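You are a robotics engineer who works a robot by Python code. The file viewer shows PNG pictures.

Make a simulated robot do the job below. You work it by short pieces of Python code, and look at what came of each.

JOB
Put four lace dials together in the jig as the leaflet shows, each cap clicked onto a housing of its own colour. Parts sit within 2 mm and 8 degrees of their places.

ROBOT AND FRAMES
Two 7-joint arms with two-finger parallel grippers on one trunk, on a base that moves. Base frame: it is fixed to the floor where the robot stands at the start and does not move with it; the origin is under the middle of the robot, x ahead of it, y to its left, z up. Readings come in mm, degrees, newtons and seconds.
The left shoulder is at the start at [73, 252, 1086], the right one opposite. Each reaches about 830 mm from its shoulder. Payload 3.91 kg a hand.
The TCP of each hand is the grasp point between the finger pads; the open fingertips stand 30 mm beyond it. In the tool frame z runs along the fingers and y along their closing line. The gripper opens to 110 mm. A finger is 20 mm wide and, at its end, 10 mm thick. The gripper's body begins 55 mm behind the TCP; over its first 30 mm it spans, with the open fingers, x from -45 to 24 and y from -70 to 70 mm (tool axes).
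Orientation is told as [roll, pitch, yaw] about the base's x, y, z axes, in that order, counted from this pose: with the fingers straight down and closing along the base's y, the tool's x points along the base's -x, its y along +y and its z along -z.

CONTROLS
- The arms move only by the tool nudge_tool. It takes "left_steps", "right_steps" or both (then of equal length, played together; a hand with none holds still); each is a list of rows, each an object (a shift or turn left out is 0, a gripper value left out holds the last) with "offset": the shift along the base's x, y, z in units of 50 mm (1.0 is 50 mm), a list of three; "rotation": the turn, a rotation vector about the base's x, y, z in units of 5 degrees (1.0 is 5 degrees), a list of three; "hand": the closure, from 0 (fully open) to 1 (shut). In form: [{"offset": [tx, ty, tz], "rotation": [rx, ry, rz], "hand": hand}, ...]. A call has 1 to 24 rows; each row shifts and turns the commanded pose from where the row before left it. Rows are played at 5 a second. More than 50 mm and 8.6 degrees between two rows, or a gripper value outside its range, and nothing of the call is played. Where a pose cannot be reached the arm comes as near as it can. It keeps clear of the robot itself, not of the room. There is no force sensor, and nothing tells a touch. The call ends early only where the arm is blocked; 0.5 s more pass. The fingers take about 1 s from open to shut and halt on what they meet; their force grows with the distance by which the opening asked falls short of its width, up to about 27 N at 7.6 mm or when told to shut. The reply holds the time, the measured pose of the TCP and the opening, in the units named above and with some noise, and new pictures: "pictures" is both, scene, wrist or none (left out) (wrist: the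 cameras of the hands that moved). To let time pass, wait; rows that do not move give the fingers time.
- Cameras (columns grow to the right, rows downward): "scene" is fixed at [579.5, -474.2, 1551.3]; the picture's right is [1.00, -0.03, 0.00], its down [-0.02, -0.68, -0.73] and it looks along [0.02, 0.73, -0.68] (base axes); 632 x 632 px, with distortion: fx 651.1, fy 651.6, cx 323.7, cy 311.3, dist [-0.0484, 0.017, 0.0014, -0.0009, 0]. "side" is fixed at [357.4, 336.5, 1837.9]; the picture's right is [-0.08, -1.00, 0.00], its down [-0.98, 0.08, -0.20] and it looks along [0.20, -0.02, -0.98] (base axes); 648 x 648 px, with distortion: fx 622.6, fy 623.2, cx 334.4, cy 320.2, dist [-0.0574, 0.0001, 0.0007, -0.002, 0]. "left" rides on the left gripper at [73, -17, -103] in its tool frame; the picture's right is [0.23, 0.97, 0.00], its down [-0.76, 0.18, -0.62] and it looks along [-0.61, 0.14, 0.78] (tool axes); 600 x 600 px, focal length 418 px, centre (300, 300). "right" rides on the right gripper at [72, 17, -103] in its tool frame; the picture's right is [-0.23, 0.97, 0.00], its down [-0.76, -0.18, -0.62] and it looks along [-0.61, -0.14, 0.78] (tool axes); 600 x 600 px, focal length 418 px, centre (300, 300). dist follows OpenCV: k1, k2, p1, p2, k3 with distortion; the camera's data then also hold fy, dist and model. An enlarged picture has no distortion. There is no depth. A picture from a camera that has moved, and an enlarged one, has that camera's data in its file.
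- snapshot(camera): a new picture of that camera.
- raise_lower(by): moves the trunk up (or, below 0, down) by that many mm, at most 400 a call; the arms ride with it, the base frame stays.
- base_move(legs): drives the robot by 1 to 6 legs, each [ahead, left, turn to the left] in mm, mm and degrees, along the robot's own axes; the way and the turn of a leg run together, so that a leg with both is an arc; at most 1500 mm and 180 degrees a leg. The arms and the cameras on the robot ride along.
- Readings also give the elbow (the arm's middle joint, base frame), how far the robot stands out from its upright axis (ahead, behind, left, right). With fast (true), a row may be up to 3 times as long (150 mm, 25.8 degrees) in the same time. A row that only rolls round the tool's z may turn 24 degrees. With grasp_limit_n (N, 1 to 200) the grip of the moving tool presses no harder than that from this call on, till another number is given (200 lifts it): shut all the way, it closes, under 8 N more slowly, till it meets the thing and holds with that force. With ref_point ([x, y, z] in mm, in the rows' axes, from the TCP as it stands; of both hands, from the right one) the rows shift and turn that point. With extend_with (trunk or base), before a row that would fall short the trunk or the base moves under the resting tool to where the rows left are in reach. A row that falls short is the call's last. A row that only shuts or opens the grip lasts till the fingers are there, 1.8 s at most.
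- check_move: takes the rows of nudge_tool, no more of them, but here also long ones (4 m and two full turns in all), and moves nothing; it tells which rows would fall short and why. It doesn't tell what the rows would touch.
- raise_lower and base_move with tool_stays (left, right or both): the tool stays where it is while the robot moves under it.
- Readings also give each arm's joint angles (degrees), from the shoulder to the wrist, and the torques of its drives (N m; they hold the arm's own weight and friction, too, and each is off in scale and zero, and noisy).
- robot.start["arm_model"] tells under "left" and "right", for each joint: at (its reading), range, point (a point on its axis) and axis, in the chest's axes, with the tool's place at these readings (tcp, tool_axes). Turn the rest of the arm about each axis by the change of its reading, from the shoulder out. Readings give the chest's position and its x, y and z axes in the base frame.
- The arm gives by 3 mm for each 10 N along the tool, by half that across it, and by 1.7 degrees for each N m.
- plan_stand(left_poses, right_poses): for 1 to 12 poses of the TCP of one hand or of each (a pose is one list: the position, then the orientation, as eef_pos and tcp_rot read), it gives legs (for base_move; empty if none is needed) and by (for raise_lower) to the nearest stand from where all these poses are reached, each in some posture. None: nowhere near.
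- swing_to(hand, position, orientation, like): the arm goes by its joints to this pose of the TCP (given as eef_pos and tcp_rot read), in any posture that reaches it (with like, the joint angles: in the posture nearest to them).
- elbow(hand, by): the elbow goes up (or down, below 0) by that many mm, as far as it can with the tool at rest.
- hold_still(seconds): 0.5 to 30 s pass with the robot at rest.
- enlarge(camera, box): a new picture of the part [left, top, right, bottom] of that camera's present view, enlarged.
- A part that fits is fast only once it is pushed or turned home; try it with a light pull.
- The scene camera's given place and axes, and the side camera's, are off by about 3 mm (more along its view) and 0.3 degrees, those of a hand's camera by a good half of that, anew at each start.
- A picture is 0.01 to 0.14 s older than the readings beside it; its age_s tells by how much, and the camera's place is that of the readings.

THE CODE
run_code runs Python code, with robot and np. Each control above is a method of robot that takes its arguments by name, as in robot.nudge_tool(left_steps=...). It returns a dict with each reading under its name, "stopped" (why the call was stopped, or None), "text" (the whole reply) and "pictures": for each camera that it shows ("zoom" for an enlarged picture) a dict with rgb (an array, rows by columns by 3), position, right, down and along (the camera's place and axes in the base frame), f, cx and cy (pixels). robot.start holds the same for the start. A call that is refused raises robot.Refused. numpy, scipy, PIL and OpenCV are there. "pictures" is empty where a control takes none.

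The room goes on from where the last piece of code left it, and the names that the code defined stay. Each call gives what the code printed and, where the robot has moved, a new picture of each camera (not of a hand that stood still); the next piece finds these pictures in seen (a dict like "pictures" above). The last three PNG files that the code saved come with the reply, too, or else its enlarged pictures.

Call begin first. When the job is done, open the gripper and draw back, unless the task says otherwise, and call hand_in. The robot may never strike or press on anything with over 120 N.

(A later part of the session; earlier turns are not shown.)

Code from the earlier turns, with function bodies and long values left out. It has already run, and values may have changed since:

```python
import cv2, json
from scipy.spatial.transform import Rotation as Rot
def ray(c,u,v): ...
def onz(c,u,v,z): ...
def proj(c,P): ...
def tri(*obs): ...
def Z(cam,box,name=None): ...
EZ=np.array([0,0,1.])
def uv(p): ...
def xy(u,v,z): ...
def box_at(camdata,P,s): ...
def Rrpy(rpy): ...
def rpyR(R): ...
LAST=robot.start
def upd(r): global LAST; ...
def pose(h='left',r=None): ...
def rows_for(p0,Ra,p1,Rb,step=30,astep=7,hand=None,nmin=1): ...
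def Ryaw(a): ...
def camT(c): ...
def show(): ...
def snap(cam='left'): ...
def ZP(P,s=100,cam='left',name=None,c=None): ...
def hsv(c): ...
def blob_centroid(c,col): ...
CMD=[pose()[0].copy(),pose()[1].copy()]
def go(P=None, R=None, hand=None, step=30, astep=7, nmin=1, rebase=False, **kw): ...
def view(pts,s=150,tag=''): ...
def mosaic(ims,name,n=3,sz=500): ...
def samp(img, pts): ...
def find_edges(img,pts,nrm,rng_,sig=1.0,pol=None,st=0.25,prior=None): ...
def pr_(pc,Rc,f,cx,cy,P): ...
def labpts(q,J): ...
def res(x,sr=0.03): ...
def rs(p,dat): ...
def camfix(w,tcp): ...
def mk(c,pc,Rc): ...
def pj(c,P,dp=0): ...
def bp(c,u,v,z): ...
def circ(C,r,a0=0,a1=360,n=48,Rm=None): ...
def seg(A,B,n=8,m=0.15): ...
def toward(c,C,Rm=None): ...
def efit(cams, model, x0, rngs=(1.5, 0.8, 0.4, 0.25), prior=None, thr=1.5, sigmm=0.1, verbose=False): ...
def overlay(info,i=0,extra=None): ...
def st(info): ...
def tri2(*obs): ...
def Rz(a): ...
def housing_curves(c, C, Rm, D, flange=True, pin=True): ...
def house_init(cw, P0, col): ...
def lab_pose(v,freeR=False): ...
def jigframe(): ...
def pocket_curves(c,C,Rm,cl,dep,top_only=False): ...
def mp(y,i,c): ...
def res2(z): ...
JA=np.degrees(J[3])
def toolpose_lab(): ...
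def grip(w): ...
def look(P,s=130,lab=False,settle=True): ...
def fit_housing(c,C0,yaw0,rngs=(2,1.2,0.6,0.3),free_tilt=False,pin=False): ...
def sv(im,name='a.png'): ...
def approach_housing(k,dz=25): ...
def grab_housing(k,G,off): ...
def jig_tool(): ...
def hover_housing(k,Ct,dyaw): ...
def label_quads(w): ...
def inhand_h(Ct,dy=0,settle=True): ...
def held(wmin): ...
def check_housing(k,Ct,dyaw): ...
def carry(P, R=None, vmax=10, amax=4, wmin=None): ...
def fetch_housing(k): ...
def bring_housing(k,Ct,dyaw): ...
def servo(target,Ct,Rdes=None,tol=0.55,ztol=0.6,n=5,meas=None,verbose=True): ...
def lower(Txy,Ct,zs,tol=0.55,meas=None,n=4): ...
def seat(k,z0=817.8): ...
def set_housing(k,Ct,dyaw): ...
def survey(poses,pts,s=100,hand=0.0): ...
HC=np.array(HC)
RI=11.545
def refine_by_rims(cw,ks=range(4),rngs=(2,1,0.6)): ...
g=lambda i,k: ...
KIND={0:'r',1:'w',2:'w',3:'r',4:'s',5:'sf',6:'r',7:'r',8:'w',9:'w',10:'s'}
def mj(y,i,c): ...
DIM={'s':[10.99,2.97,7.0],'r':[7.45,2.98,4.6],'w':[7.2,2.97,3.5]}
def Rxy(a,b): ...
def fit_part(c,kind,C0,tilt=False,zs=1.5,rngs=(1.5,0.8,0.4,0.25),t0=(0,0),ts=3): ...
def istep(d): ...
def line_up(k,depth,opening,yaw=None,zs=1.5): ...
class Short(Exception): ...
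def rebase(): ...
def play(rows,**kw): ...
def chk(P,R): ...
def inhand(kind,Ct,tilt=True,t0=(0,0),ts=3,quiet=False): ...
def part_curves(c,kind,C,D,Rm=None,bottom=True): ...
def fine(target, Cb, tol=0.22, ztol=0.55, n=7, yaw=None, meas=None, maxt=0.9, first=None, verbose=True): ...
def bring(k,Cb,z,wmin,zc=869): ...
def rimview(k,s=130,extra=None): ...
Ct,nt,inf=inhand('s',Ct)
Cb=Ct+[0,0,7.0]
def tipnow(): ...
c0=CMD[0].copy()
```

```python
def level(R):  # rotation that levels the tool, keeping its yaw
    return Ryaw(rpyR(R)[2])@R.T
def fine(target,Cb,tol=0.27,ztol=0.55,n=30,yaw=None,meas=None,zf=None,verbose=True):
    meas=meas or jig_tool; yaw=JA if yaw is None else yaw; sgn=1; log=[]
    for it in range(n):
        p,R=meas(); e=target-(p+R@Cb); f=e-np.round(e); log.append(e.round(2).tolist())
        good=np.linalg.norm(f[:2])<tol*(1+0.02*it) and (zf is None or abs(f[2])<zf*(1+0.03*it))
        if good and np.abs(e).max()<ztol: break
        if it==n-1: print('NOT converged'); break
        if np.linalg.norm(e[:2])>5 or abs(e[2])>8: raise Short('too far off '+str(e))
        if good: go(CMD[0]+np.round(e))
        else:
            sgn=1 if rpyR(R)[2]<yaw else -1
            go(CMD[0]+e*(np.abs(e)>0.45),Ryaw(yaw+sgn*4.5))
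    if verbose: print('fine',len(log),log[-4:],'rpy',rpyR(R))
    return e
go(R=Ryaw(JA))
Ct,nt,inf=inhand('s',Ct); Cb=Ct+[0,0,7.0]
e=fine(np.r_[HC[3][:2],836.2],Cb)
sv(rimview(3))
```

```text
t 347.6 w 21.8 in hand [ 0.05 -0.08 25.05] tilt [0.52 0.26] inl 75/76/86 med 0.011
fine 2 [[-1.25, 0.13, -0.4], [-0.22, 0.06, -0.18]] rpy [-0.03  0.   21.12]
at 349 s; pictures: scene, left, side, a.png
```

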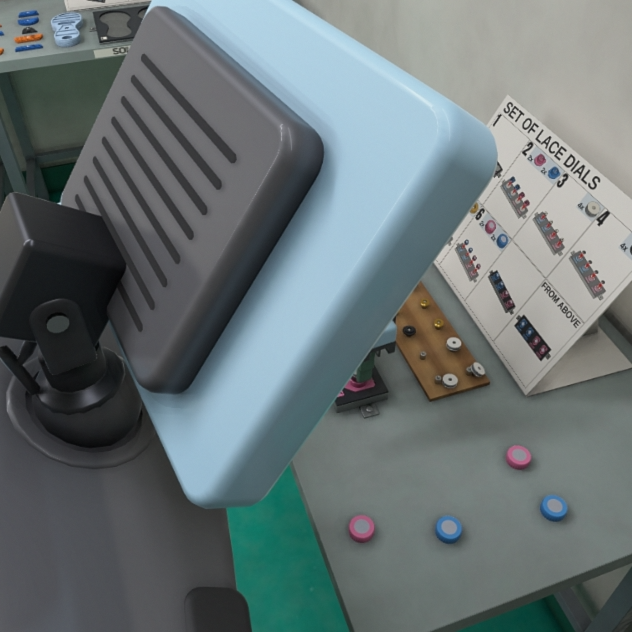

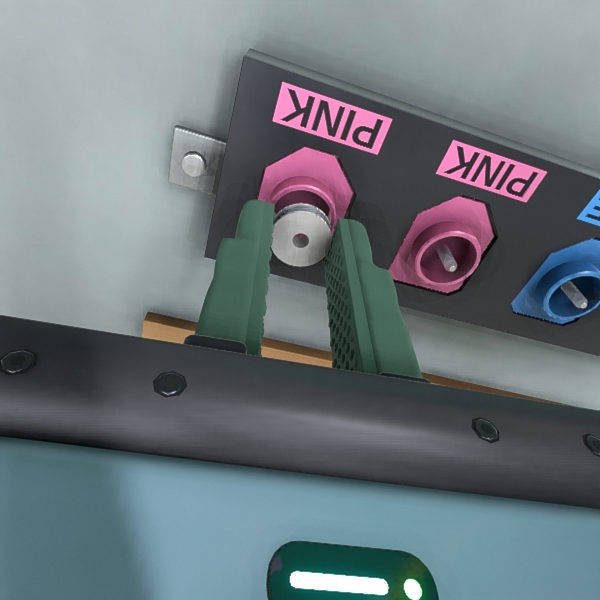

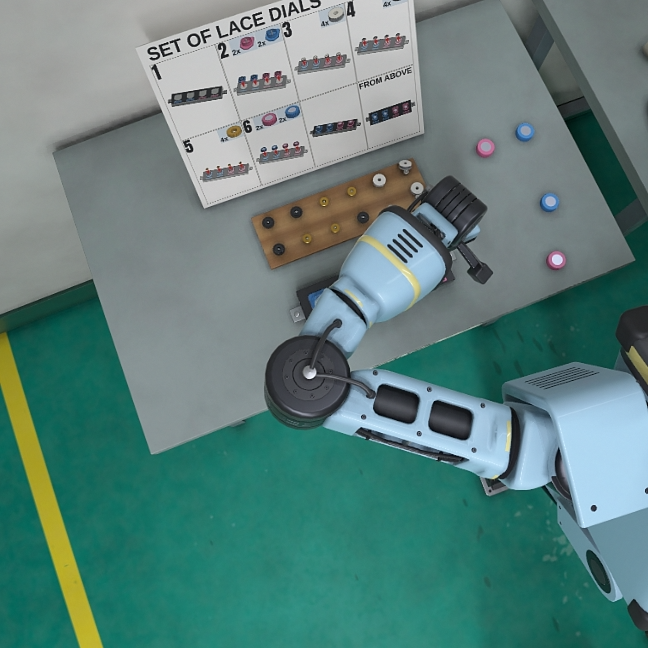

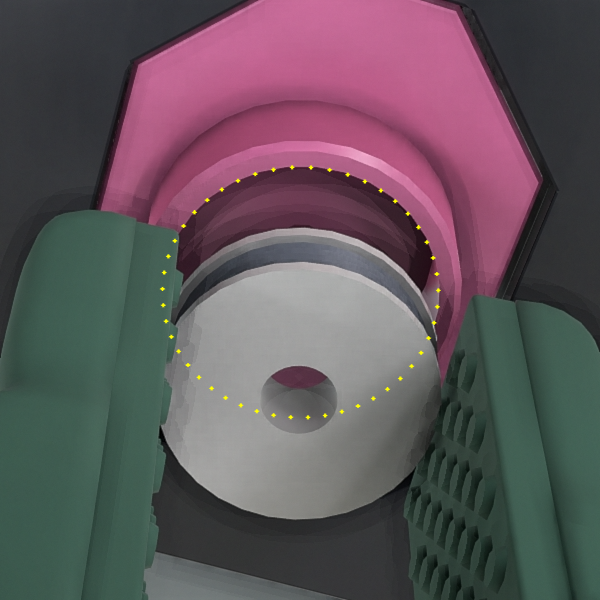

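```python
def rim_now(c,k,half=62):
    yy,inf=efit([c],lambda y,i,c:[(*circ(np.r_[y,HC[k][2]],RI,toward(c,HC[k])-half,toward(c,HC[k])+half,40),1)],HC[k][:2],rngs=(0.7,0.4,0.25),prior=lambda y:(y-HC[k][:2])/1.0)
    return yy,inf
def descend(k,Cb,zs,tol=0.5,track=True):
    p,R=jig_tool()
    for zt in zs:
        e=np.r_[HC[k][:2],zt]-(p+R@Cb)
        go(CMD[0]+np.round(e),nmin=2)
        for it in range(4):
            c=look(HC[k],120,lab=True); p,R=c['tool'],c['R']
            if track:
                yy,inf=rim_now(c,k)
                if inf['inl']>28 and np.linalg.norm(yy-HC[k][:2])>0.15: print('  housing moved',yy-HC[k][:2],st(inf)); HC[k][:2]=yy
            e=np.r_[HC[k][:2],zt]-(p+R@Cb); print('  z',zt,'err',e,'w',LAST['left_gripper_width'])
            if np.abs(e[:2]).max()<=0.56 or it==3 or np.abs(e).max()>2.6: break
            go(CMD[0]+np.round(e)*[1,1,0])
        if np.abs(e[:2]).max()>0.7 or abs(e[2])>1.6: return e,False
    return e,True
e,ok=descend(3,Cb,[833.3,830.3,828.3]); a=rimview(3)
Ct2,nt,inf=inhand('s',Ct)
mosaic([a,overlay(inf)],'a.png',n=2,sz=600)
```

```text
z 833.3 err [-0.09  0.23 -0.7 ] w 21.8
  z 830.3 err [-0.16  0.28  0.88] w 21.8
  housing moved [ 0.15 -0.49] inl 39/39/40 med 0.014
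  z 828.3 err [-0.    0.74 -0.08] w 21.8
  housing moved [-0.14  0.15] inl 39/39/40 med 0.012
  z 828.3 err [-0.16 -0.08 -0.22] w 21.8
t 354.8 w 21.8 in hand [ 0.07 -0.08 25.02] tilt [0.39 0.27] inl 76/76/86 med 0.011
at 355 s; pictures: scene, left, side, a.png
```

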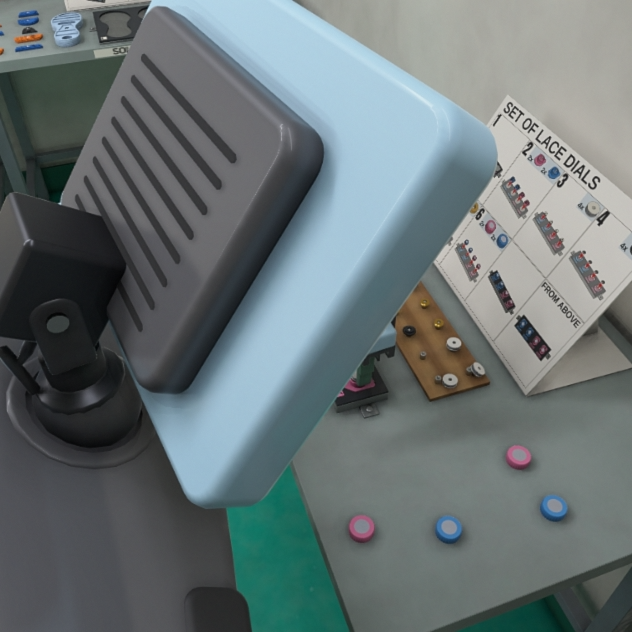

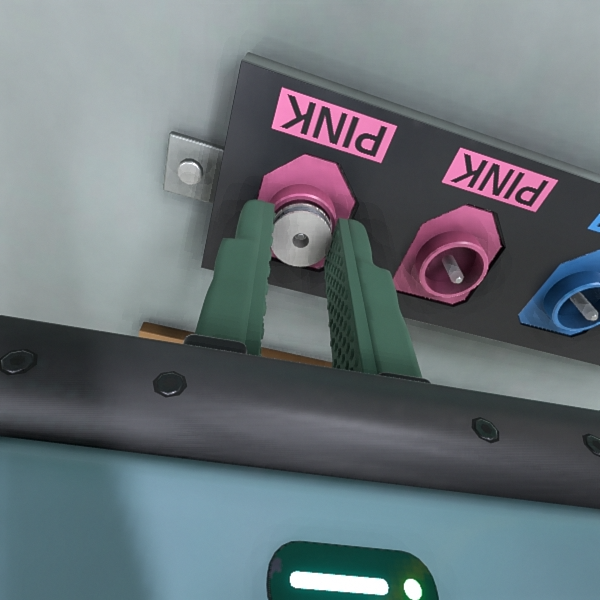

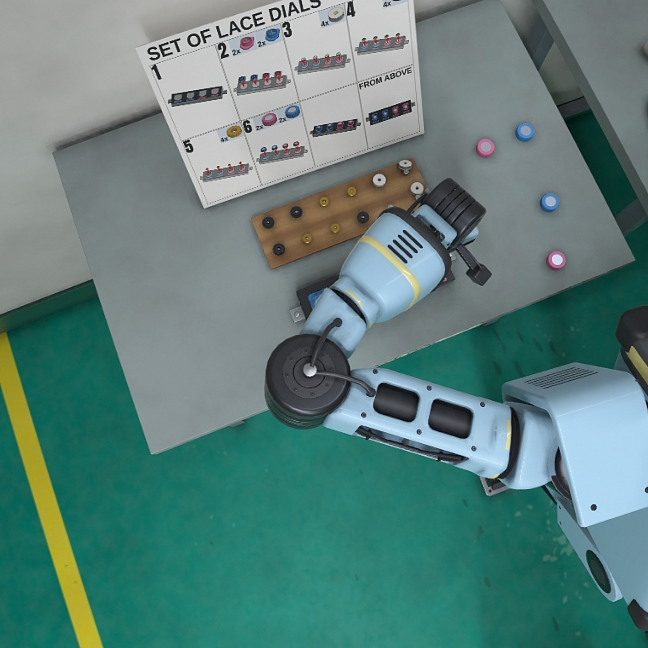

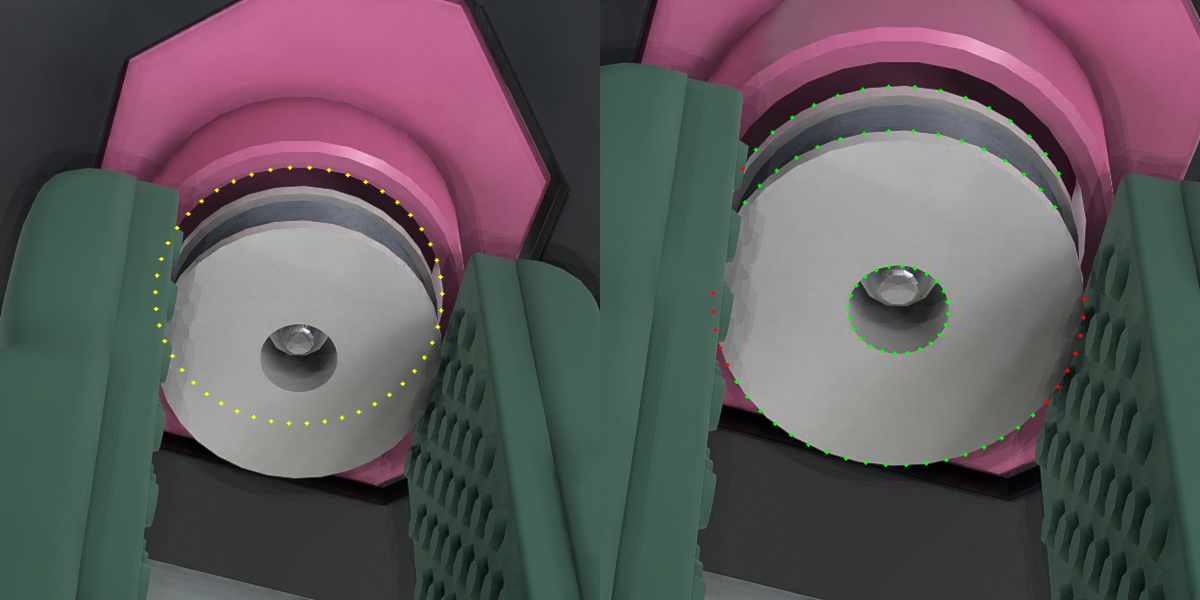

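```python
e,ok=descend(3,Cb,[825.5],track=False)
Ct2,nt,inf=inhand('s',Ct); a=overlay(inf)
if ok and np.linalg.norm(Ct2-Ct)<0.8:
    go(hand=grip(32)); go(CMD[0]+[0,0,10],step=5)
    c=look(HC[3],110,lab=True); yy,inf=efit([c],lambda y,i,c:[(*circ(y,DIM['s'][1],n=24),1),(*circ(y,DIM['s'][0],toward(c,y)+85,toward(c,y)+275,30),-1)],np.r_[HC[3][:2],825],rngs=(1.5,0.8,0.4),prior=lambda y:(y[:2]-HC[3][:2])/0.3)
    print('spool top',yy,yy[:2]-HC[3][:2],st(inf)); mosaic([a,overlay(inf)],'a.png',n=2,sz=600)
else: sv(a)
```

```text
z 825.5 err [ 0.29 -0.06 -0.56] w 21.8
t 356.9 w 21.8 in hand [ 0.78 -0.25 23.74] tilt [-0.26  1.56] inl 72/76/86 med 0.025
at 357 s; pictures: scene, side, a.png
```

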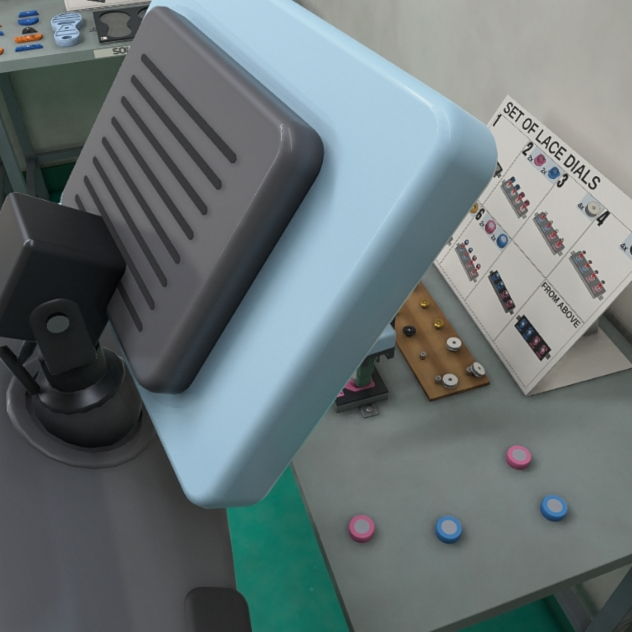

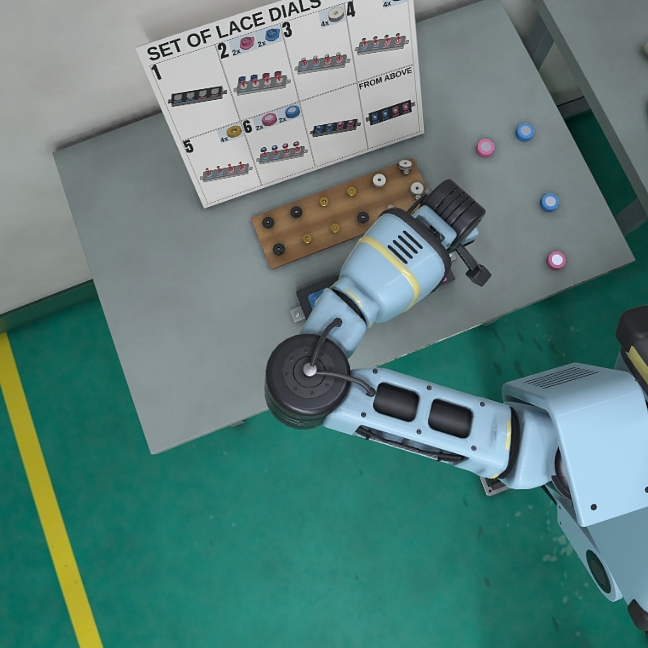

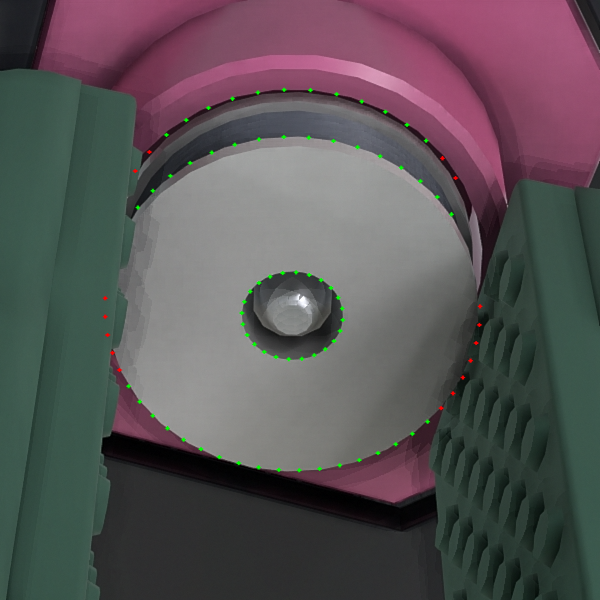

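```python
def inhand_nb(kind,Ct):
    c=look(CMD[0]+CMD[1]@Ct,100,settle=False); C0=c['tool']+c['R']@Ct
    yy,inf=efit([c],lambda y,i,c:part_curves(c,kind,y[:3],DIM[kind[0]],Rxy(*y[3:5]),bottom=False),np.r_[C0,0,0],rngs=(0.8,0.4,0.25),thr=1.0,prior=lambda y:np.r_[(y[2]-C0[2])/0.5,y[3:]/2])
    Ct2=c['R'].T@(yy[:3]-c['tool']); print('in hand now',Ct2,'tilt',yy[3:],st(inf)); return Ct2,inf
def top_of(k,kind,z0,s=110):
    c=look(HC[k],s,lab=True); D=DIM[kind]
    def m(y,i,c):
        a=toward(c,y[:3]); o=[(*circ(y[:3],D[1],n=24),1)]
        o.append((*circ(y[:3],D[0],a+85,a+275,30),None) if kind!='r' else (*circ(y[:3],D[0],a-70,a+70,20),-1))
        return o
    best=None
    for dz in (0,1.5,-1.5,3,5):
        yy,inf=efit([c],m,np.r_[HC[k][:2],z0+dz],rngs=(1.2,0.7,0.35),thr=1.0,prior=lambda y:(y[:2]-HC[k][:2])/0.3)
        if best is None or inf['inl']>best[1]['inl']: best=(yy,inf)
        if inf['inl']>0.8*inf['tot']: break
    yy,inf=best; print('top of',kind,'in',k,'z %.2f'%yy[2],yy[:2]-HC[k][:2],st(inf)); return yy,overlay(inf)
Ct2,inf=inhand_nb('s',Ct); a=overlay(inf)
if np.linalg.norm(Ct2-Ct)<0.8:
    go(hand=grip(32)); go(CMD[0]+[0,0,10],step=5)
    yy,b=top_of(3,'s',825); mosaic([a,b],'a.png',n=2,sz=600)
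else: sv(a)
```

```text
in hand now [-0.01 -0.06 25.16] tilt [0.44 0.16] inl 61/61/70 med 0.008
top of s in 3 z 824.53 [-0.02  0.15] inl 44/51/54 med 0.012
at 359 s; pictures: scene, left, side, a.png
```

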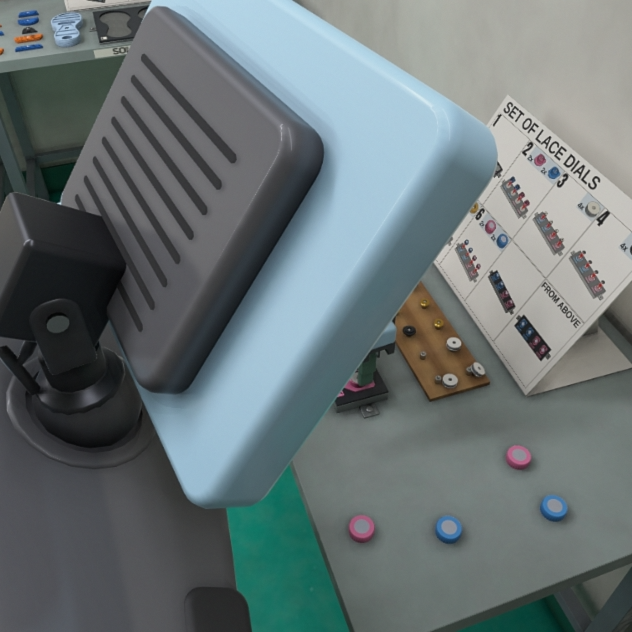

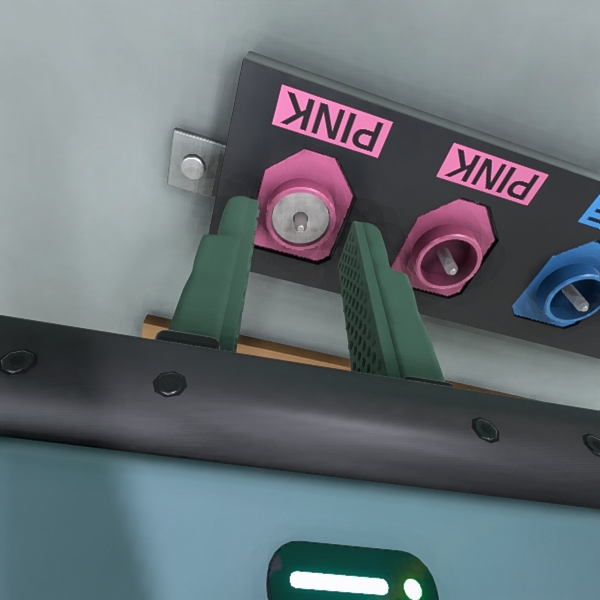

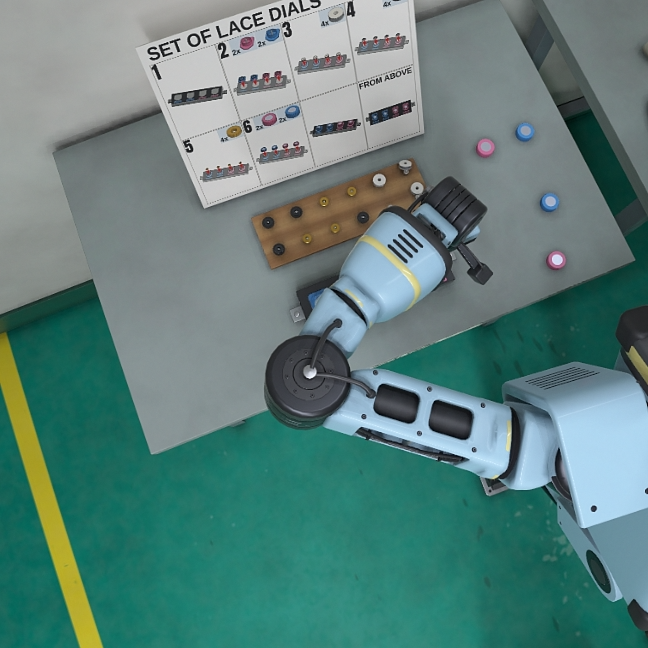

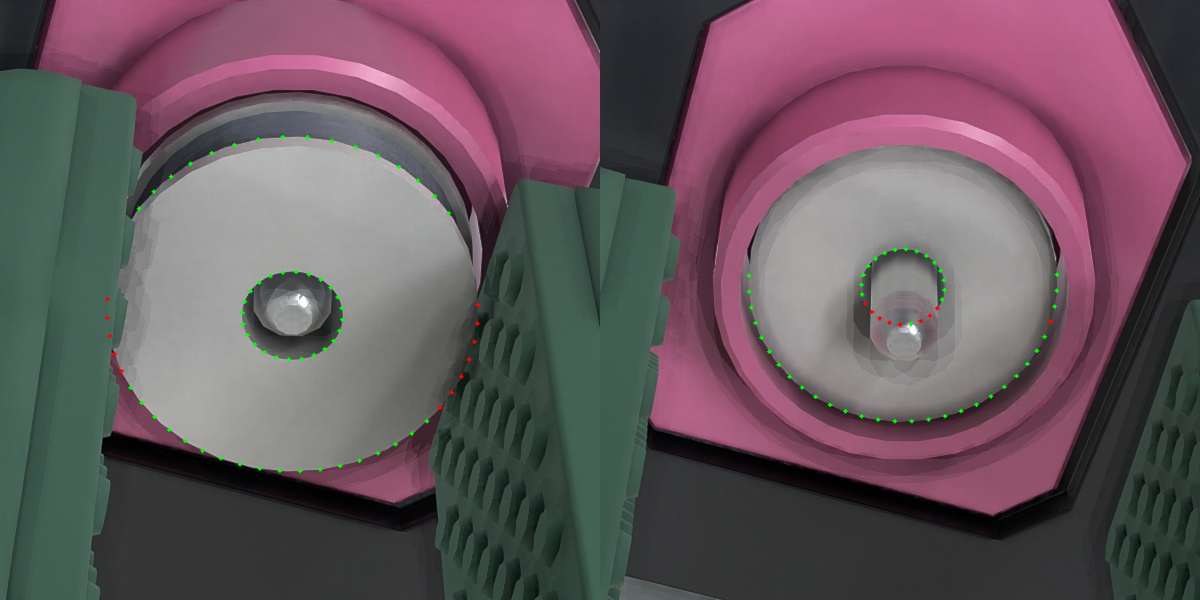

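```python
def pick(k,depth,opening,wmin,yaw=None,force=12,zs=1.5):
    kind=KIND[k]
    e,inf=line_up(k,depth,opening,yaw,zs)
    if e is None or np.abs(e).max()>1.3: sv(overlay(inf)); raise Short('not lined up')
    go(hand=1.0,grasp_limit_n=force); upd(robot.hold_still(seconds=0.5))
    carry(CMD[0]+[0,0,7],vmax=2.5)
    if not held(wmin): raise Short('lost')
    Ct,nt,inf=inhand(kind,np.array([0,0,30-depth]))
    return Ct,inf
def put_spool(k,Ct):
    Cb=Ct+[0,0,7.0]; bring(k,Cb,836.3,18)
    Ct,nt,inf=inhand('s',Ct); Cb=Ct+[0,0,7.0]; a=overlay(inf)
    if abs(nt[0])>0.06 or abs(nt[1])>0.06: sv(a); raise Short('tilted')
    zend=max(826.72+0.7-(Cb[2]-30),824.5)
    fine(np.r_[HC[k][:2],zend+10],Cb)
    e,ok=descend(k,Cb,[zend+7,zend+5,zend+3])
    if not ok: sv(rimview(k)); raise Short('descent')
    e,ok=descend(k,Cb,[zend],track=False)
    Ct2,inf=inhand_nb('s',Ct); b=overlay(inf)
    if not ok or np.linalg.norm(Ct2-Ct)>0.9: sv(b); raise Short('shifted')
    go(hand=grip(32)); go(CMD[0]+[0,0,10],step=5)
    yy,c_=top_of(k,'s',824.5); mosaic([a,b,c_],'a.png',n=3,sz=600)
Ct,inf=pick(10,5.0,32,18)
put_spool(2,Ct)
```

```text
above [-0.43 -0.82  0.22] inl 83/86/86 med 0.012 [-0.19  0.04 16.82]
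at grip [-0.36  0.23  0.02] inl 83/87/86 med 0.013
t 367.1 w 21.4 in hand [ 0.26 -0.04 24.99] tilt [-0.32  0.13] inl 60/64/86 med 0.010
arrive [-0.57 -0.36 -0.08]
t 374.6 w 21.4 in hand [ 0.28 -0.04 24.95] tilt [-0.25  0.1 ] inl 74/75/86 med 0.012
fine 7 [[0.74, -0.52, -0.33], [-0.95, 0.42, -0.3], [-0.01, 0.22, -0.73], [-0.01, 0.26, 0.38]] rpy [-0.11  0.18 21.26]
  z 832.468034788694 err [-0.03  0.29 -0.27] w 21.4
  housing moved [-0.66 -0.19] inl 39/39/40 med 0.013
  z 830.468034788694 err [0.26 0.1  0.3 ] w 21.4
  z 828.468034788694 err [ 0.22  0.05 -0.3 ] w 21.4
  z 825.468034788694 err [0.28 0.12 0.3 ] w 21.4
in hand now [ 0.26 -0.04 25.  ] tilt [-0.2   0.23] inl 62/62/70 med 0.009
top of s in 2 z 824.44 [-0.19 -0.02] inl 47/49/54 med 0.012
at 392 s; pictures: scene, left, side, a.png
```

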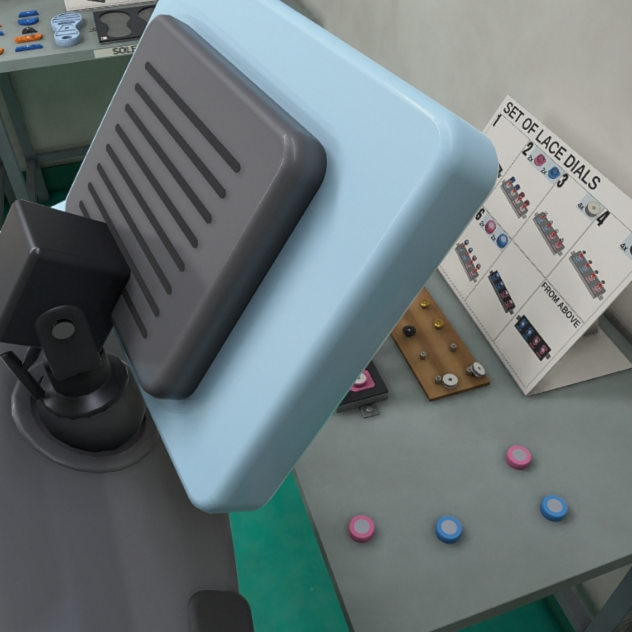

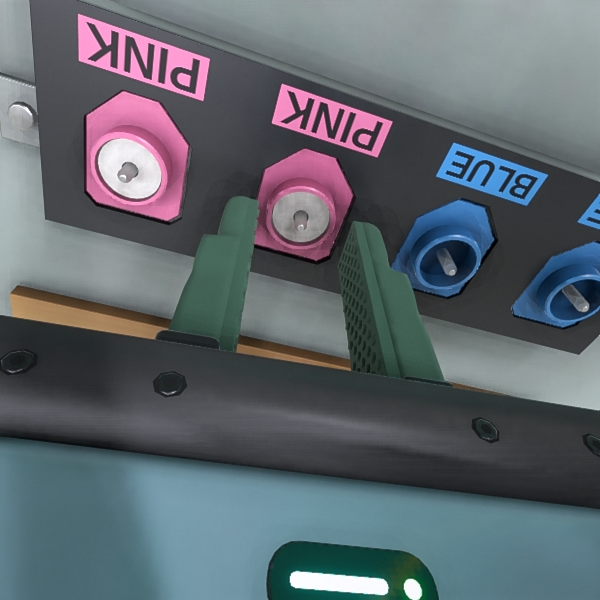

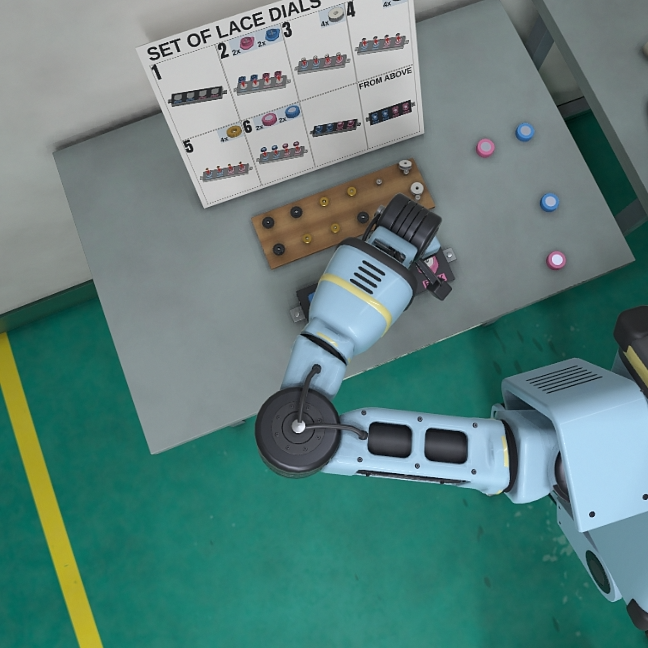

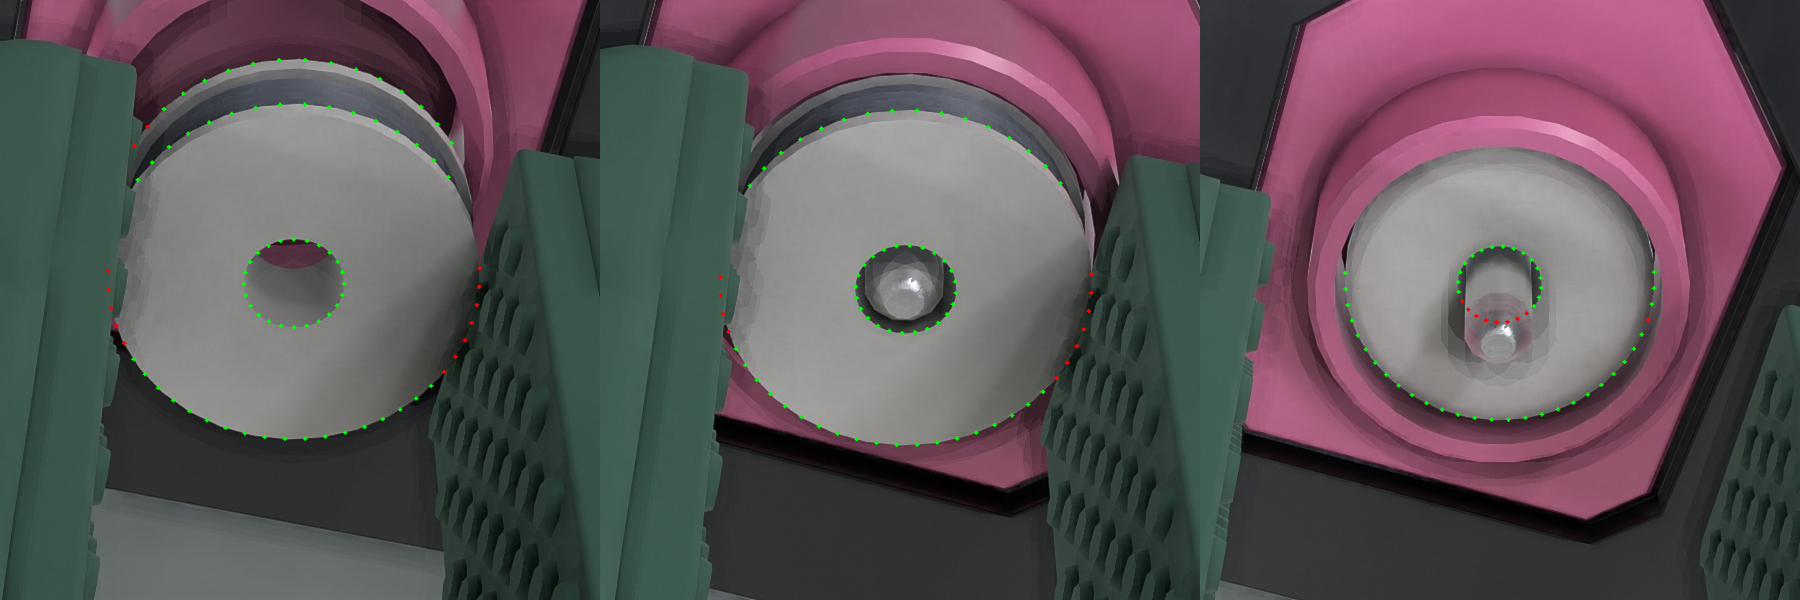

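```python
Ct,inf=pick(5,5.0,32,18,yaw=0.0,zs=0.7); sv(overlay(inf))
```

```text
above [-0.98 -0.02  0.85] inl 83/85/86 med 0.011 [-0.15 -0.05 -0.27]
at grip [ 0.13 -0.17 -0.09] inl 82/85/86 med 0.011
t 400.5 w 20.7 in hand [ 0.01 -0.06 25.08] tilt [-0.01  0.18] inl 69/73/86 med 0.012
at 401 s; pictures: scene, left, side, a.png
```

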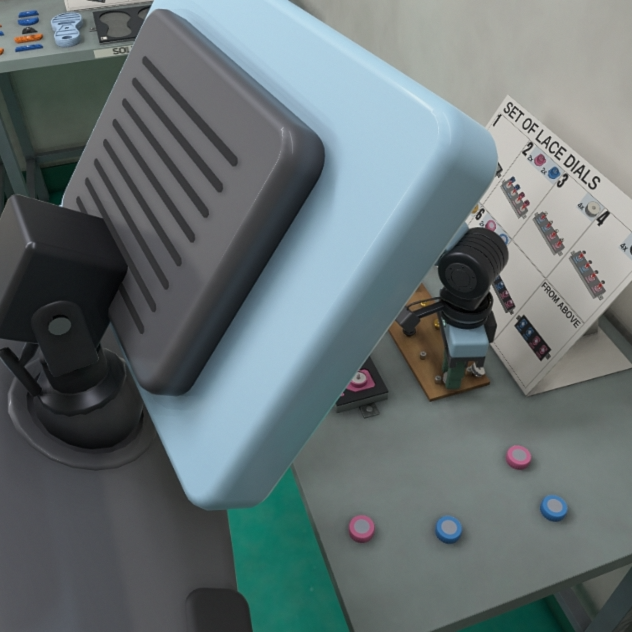

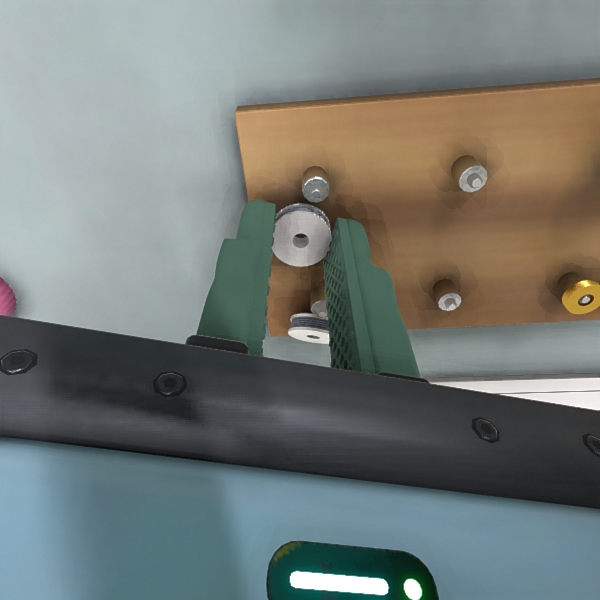

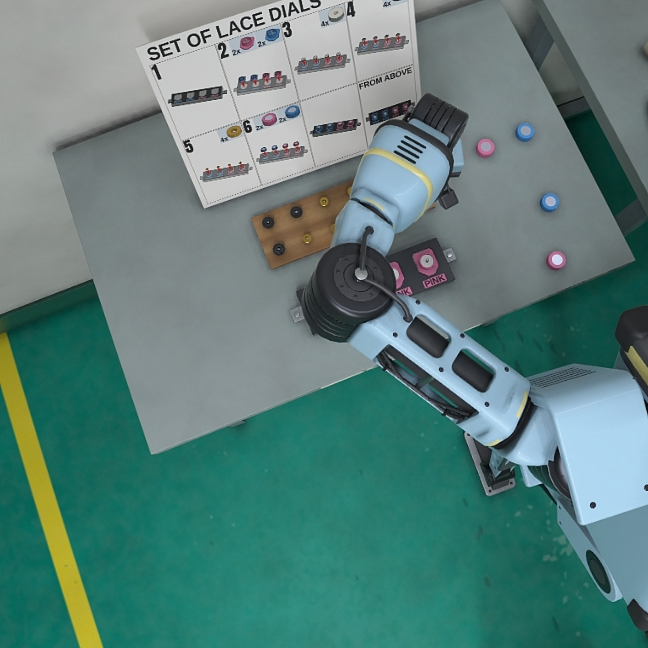

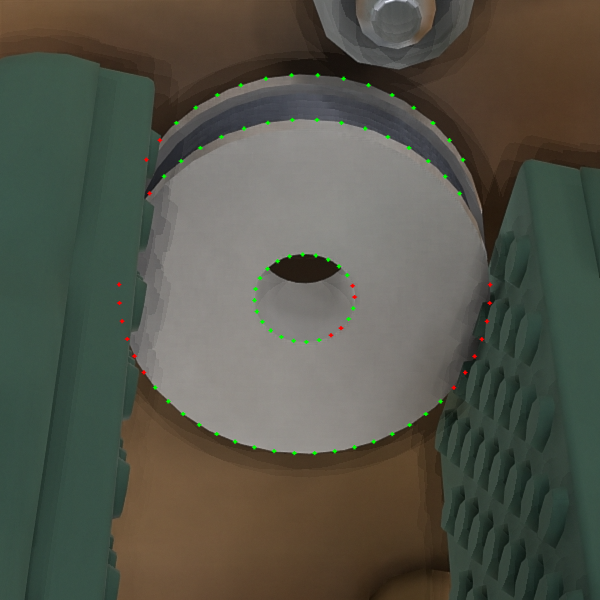

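```python
put_spool(1,Ct)
```

```text
arrive [-1.9  -1.37  0.29]
t 410.0 w 20.7 in hand [ 0.03 -0.06 25.05] tilt [0.14 0.27] inl 69/71/86 med 0.012
fine 24 [[0.42, 0.11, 0.56], [-0.48, 0.82, -0.26], [-0.14, -0.6, -0.77], [-0.06, -0.17, 0.51]] rpy [ 0.12  0.04 21.32]
  z 832.3674424964016 err [ 0.03 -0.18 -0.63] w 20.7
  z 830.3674424964016 err [ 0.01 -0.14 -0.13] w 20.7
  housing moved [-0.85  0.03] inl 36/36/40 med 0.019
  z 828.3674424964016 err [ 0.59 -0.13  0.33] w 20.7
  housing moved [0.36 0.04] inl 38/38/40 med 0.014
  z 828.3674424964016 err [-0.61 -0.07  0.23] w 20.7
  z 828.3674424964016 err [ 0.42 -0.13  0.19] w 20.7
  z 825.3674424964016 err [ 1.33 -0.06  0.46] w 20.7
  z 825.3674424964016 err [-0.57  1.06  0.46] w 20.7
  z 825.3674424964016 err [ 0.37 -1.03  0.46] w 20.7
  z 825.3674424964016 err [0.41 0.02 0.42] w 20.7
in hand now [ 0.01 -0.05 25.1 ] tilt [-0.02  0.24] inl 58/58/70 med 0.009
top of s in 1 z 824.64 [-0.56  0.86] inl 44/48/54 med 0.013
at 452 s; pictures: scene, left, side, a.png
```

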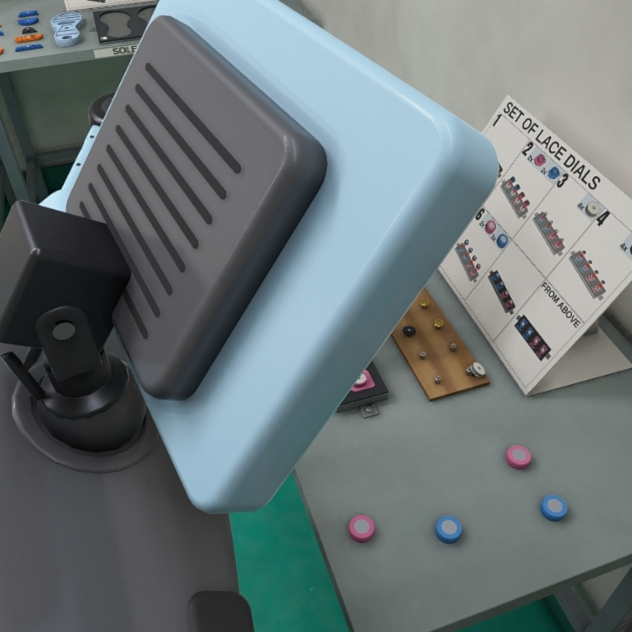

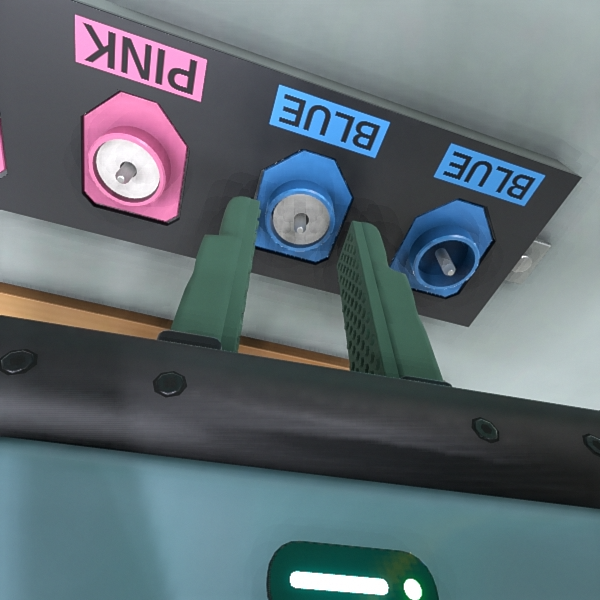

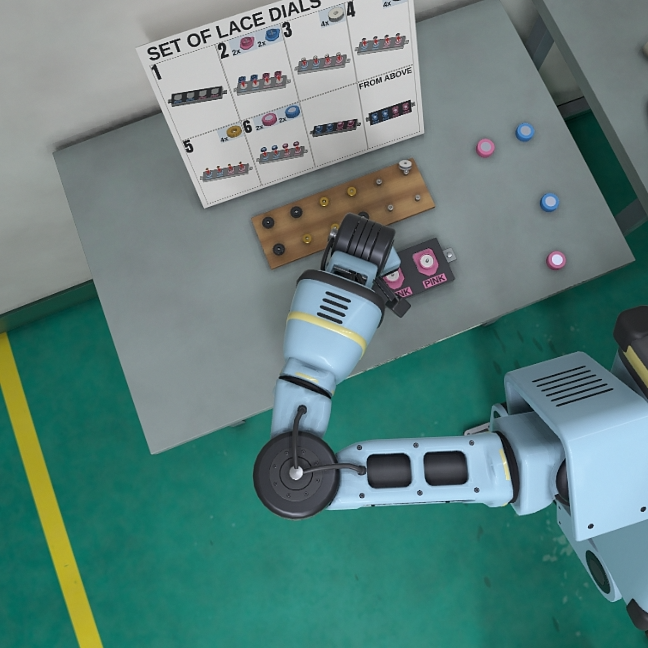

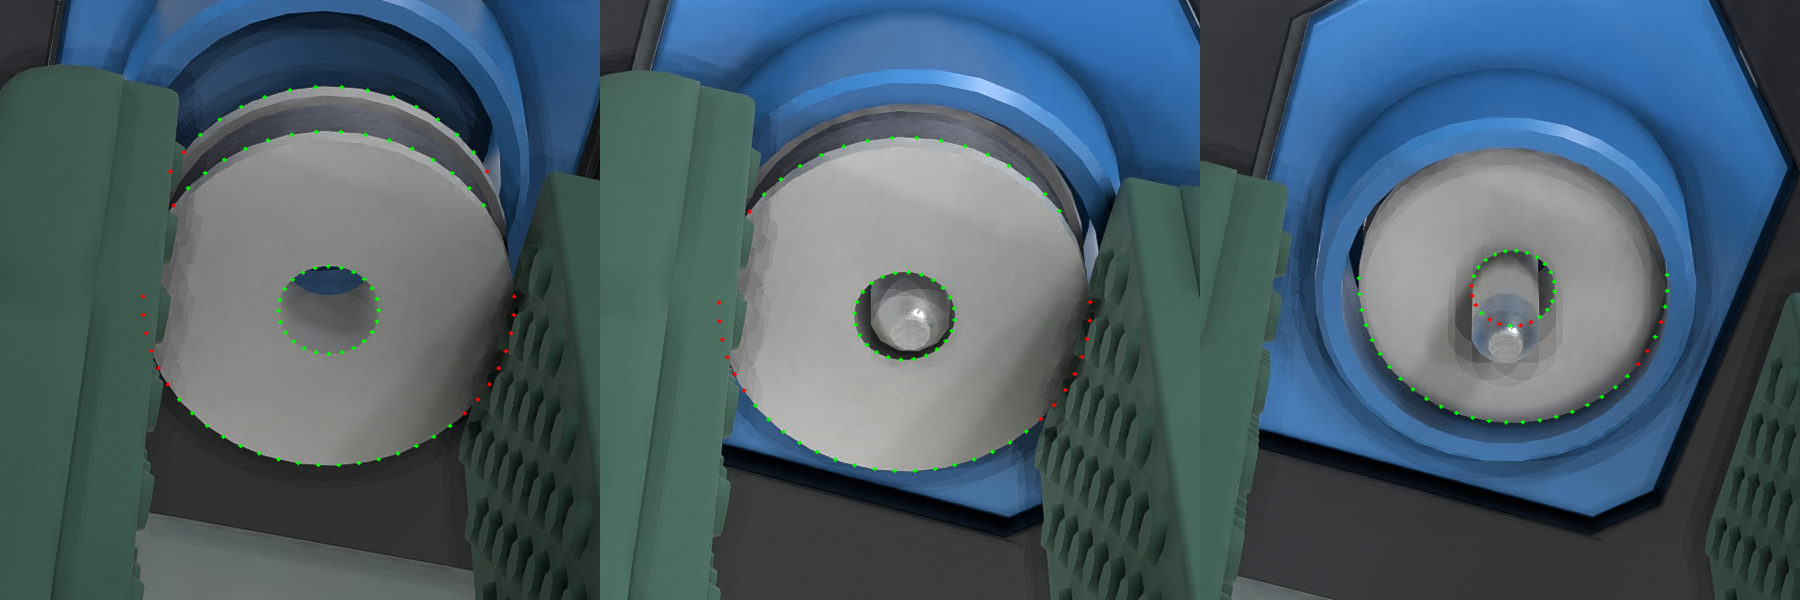

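```python
go(CMD[0]+[0,0,30],step=15)
PT=np.array([834.0,172.0,817.5]); TV=[]
for P,yaw in [(PT+[-10,0,75],0),(PT+[-5,5,80],-70),(PT+[-10,-5,80],70)]:
    go(P,Ryaw(yaw),hand=grip(70)); c=look(PT,100); TV.append(c); print(LAST['left_joint angles'])
mosaic([c['rgb'] for c in TV]+[c['w']['rgb'] for c in TV],'a.png',sz=600)
```

```text
[-42.5, 140.9, 62.8, 83.4, 105.1, -75.6, 27.9]
[-45.9, 140.1, 68.8, 81.2, 102.2, -79.5, -43.1]
[-40.4, 142.4, 59.3, 83.0, 107.9, -74.0, 97.8]
at 464 s; pictures: scene, left, side, a.png
```

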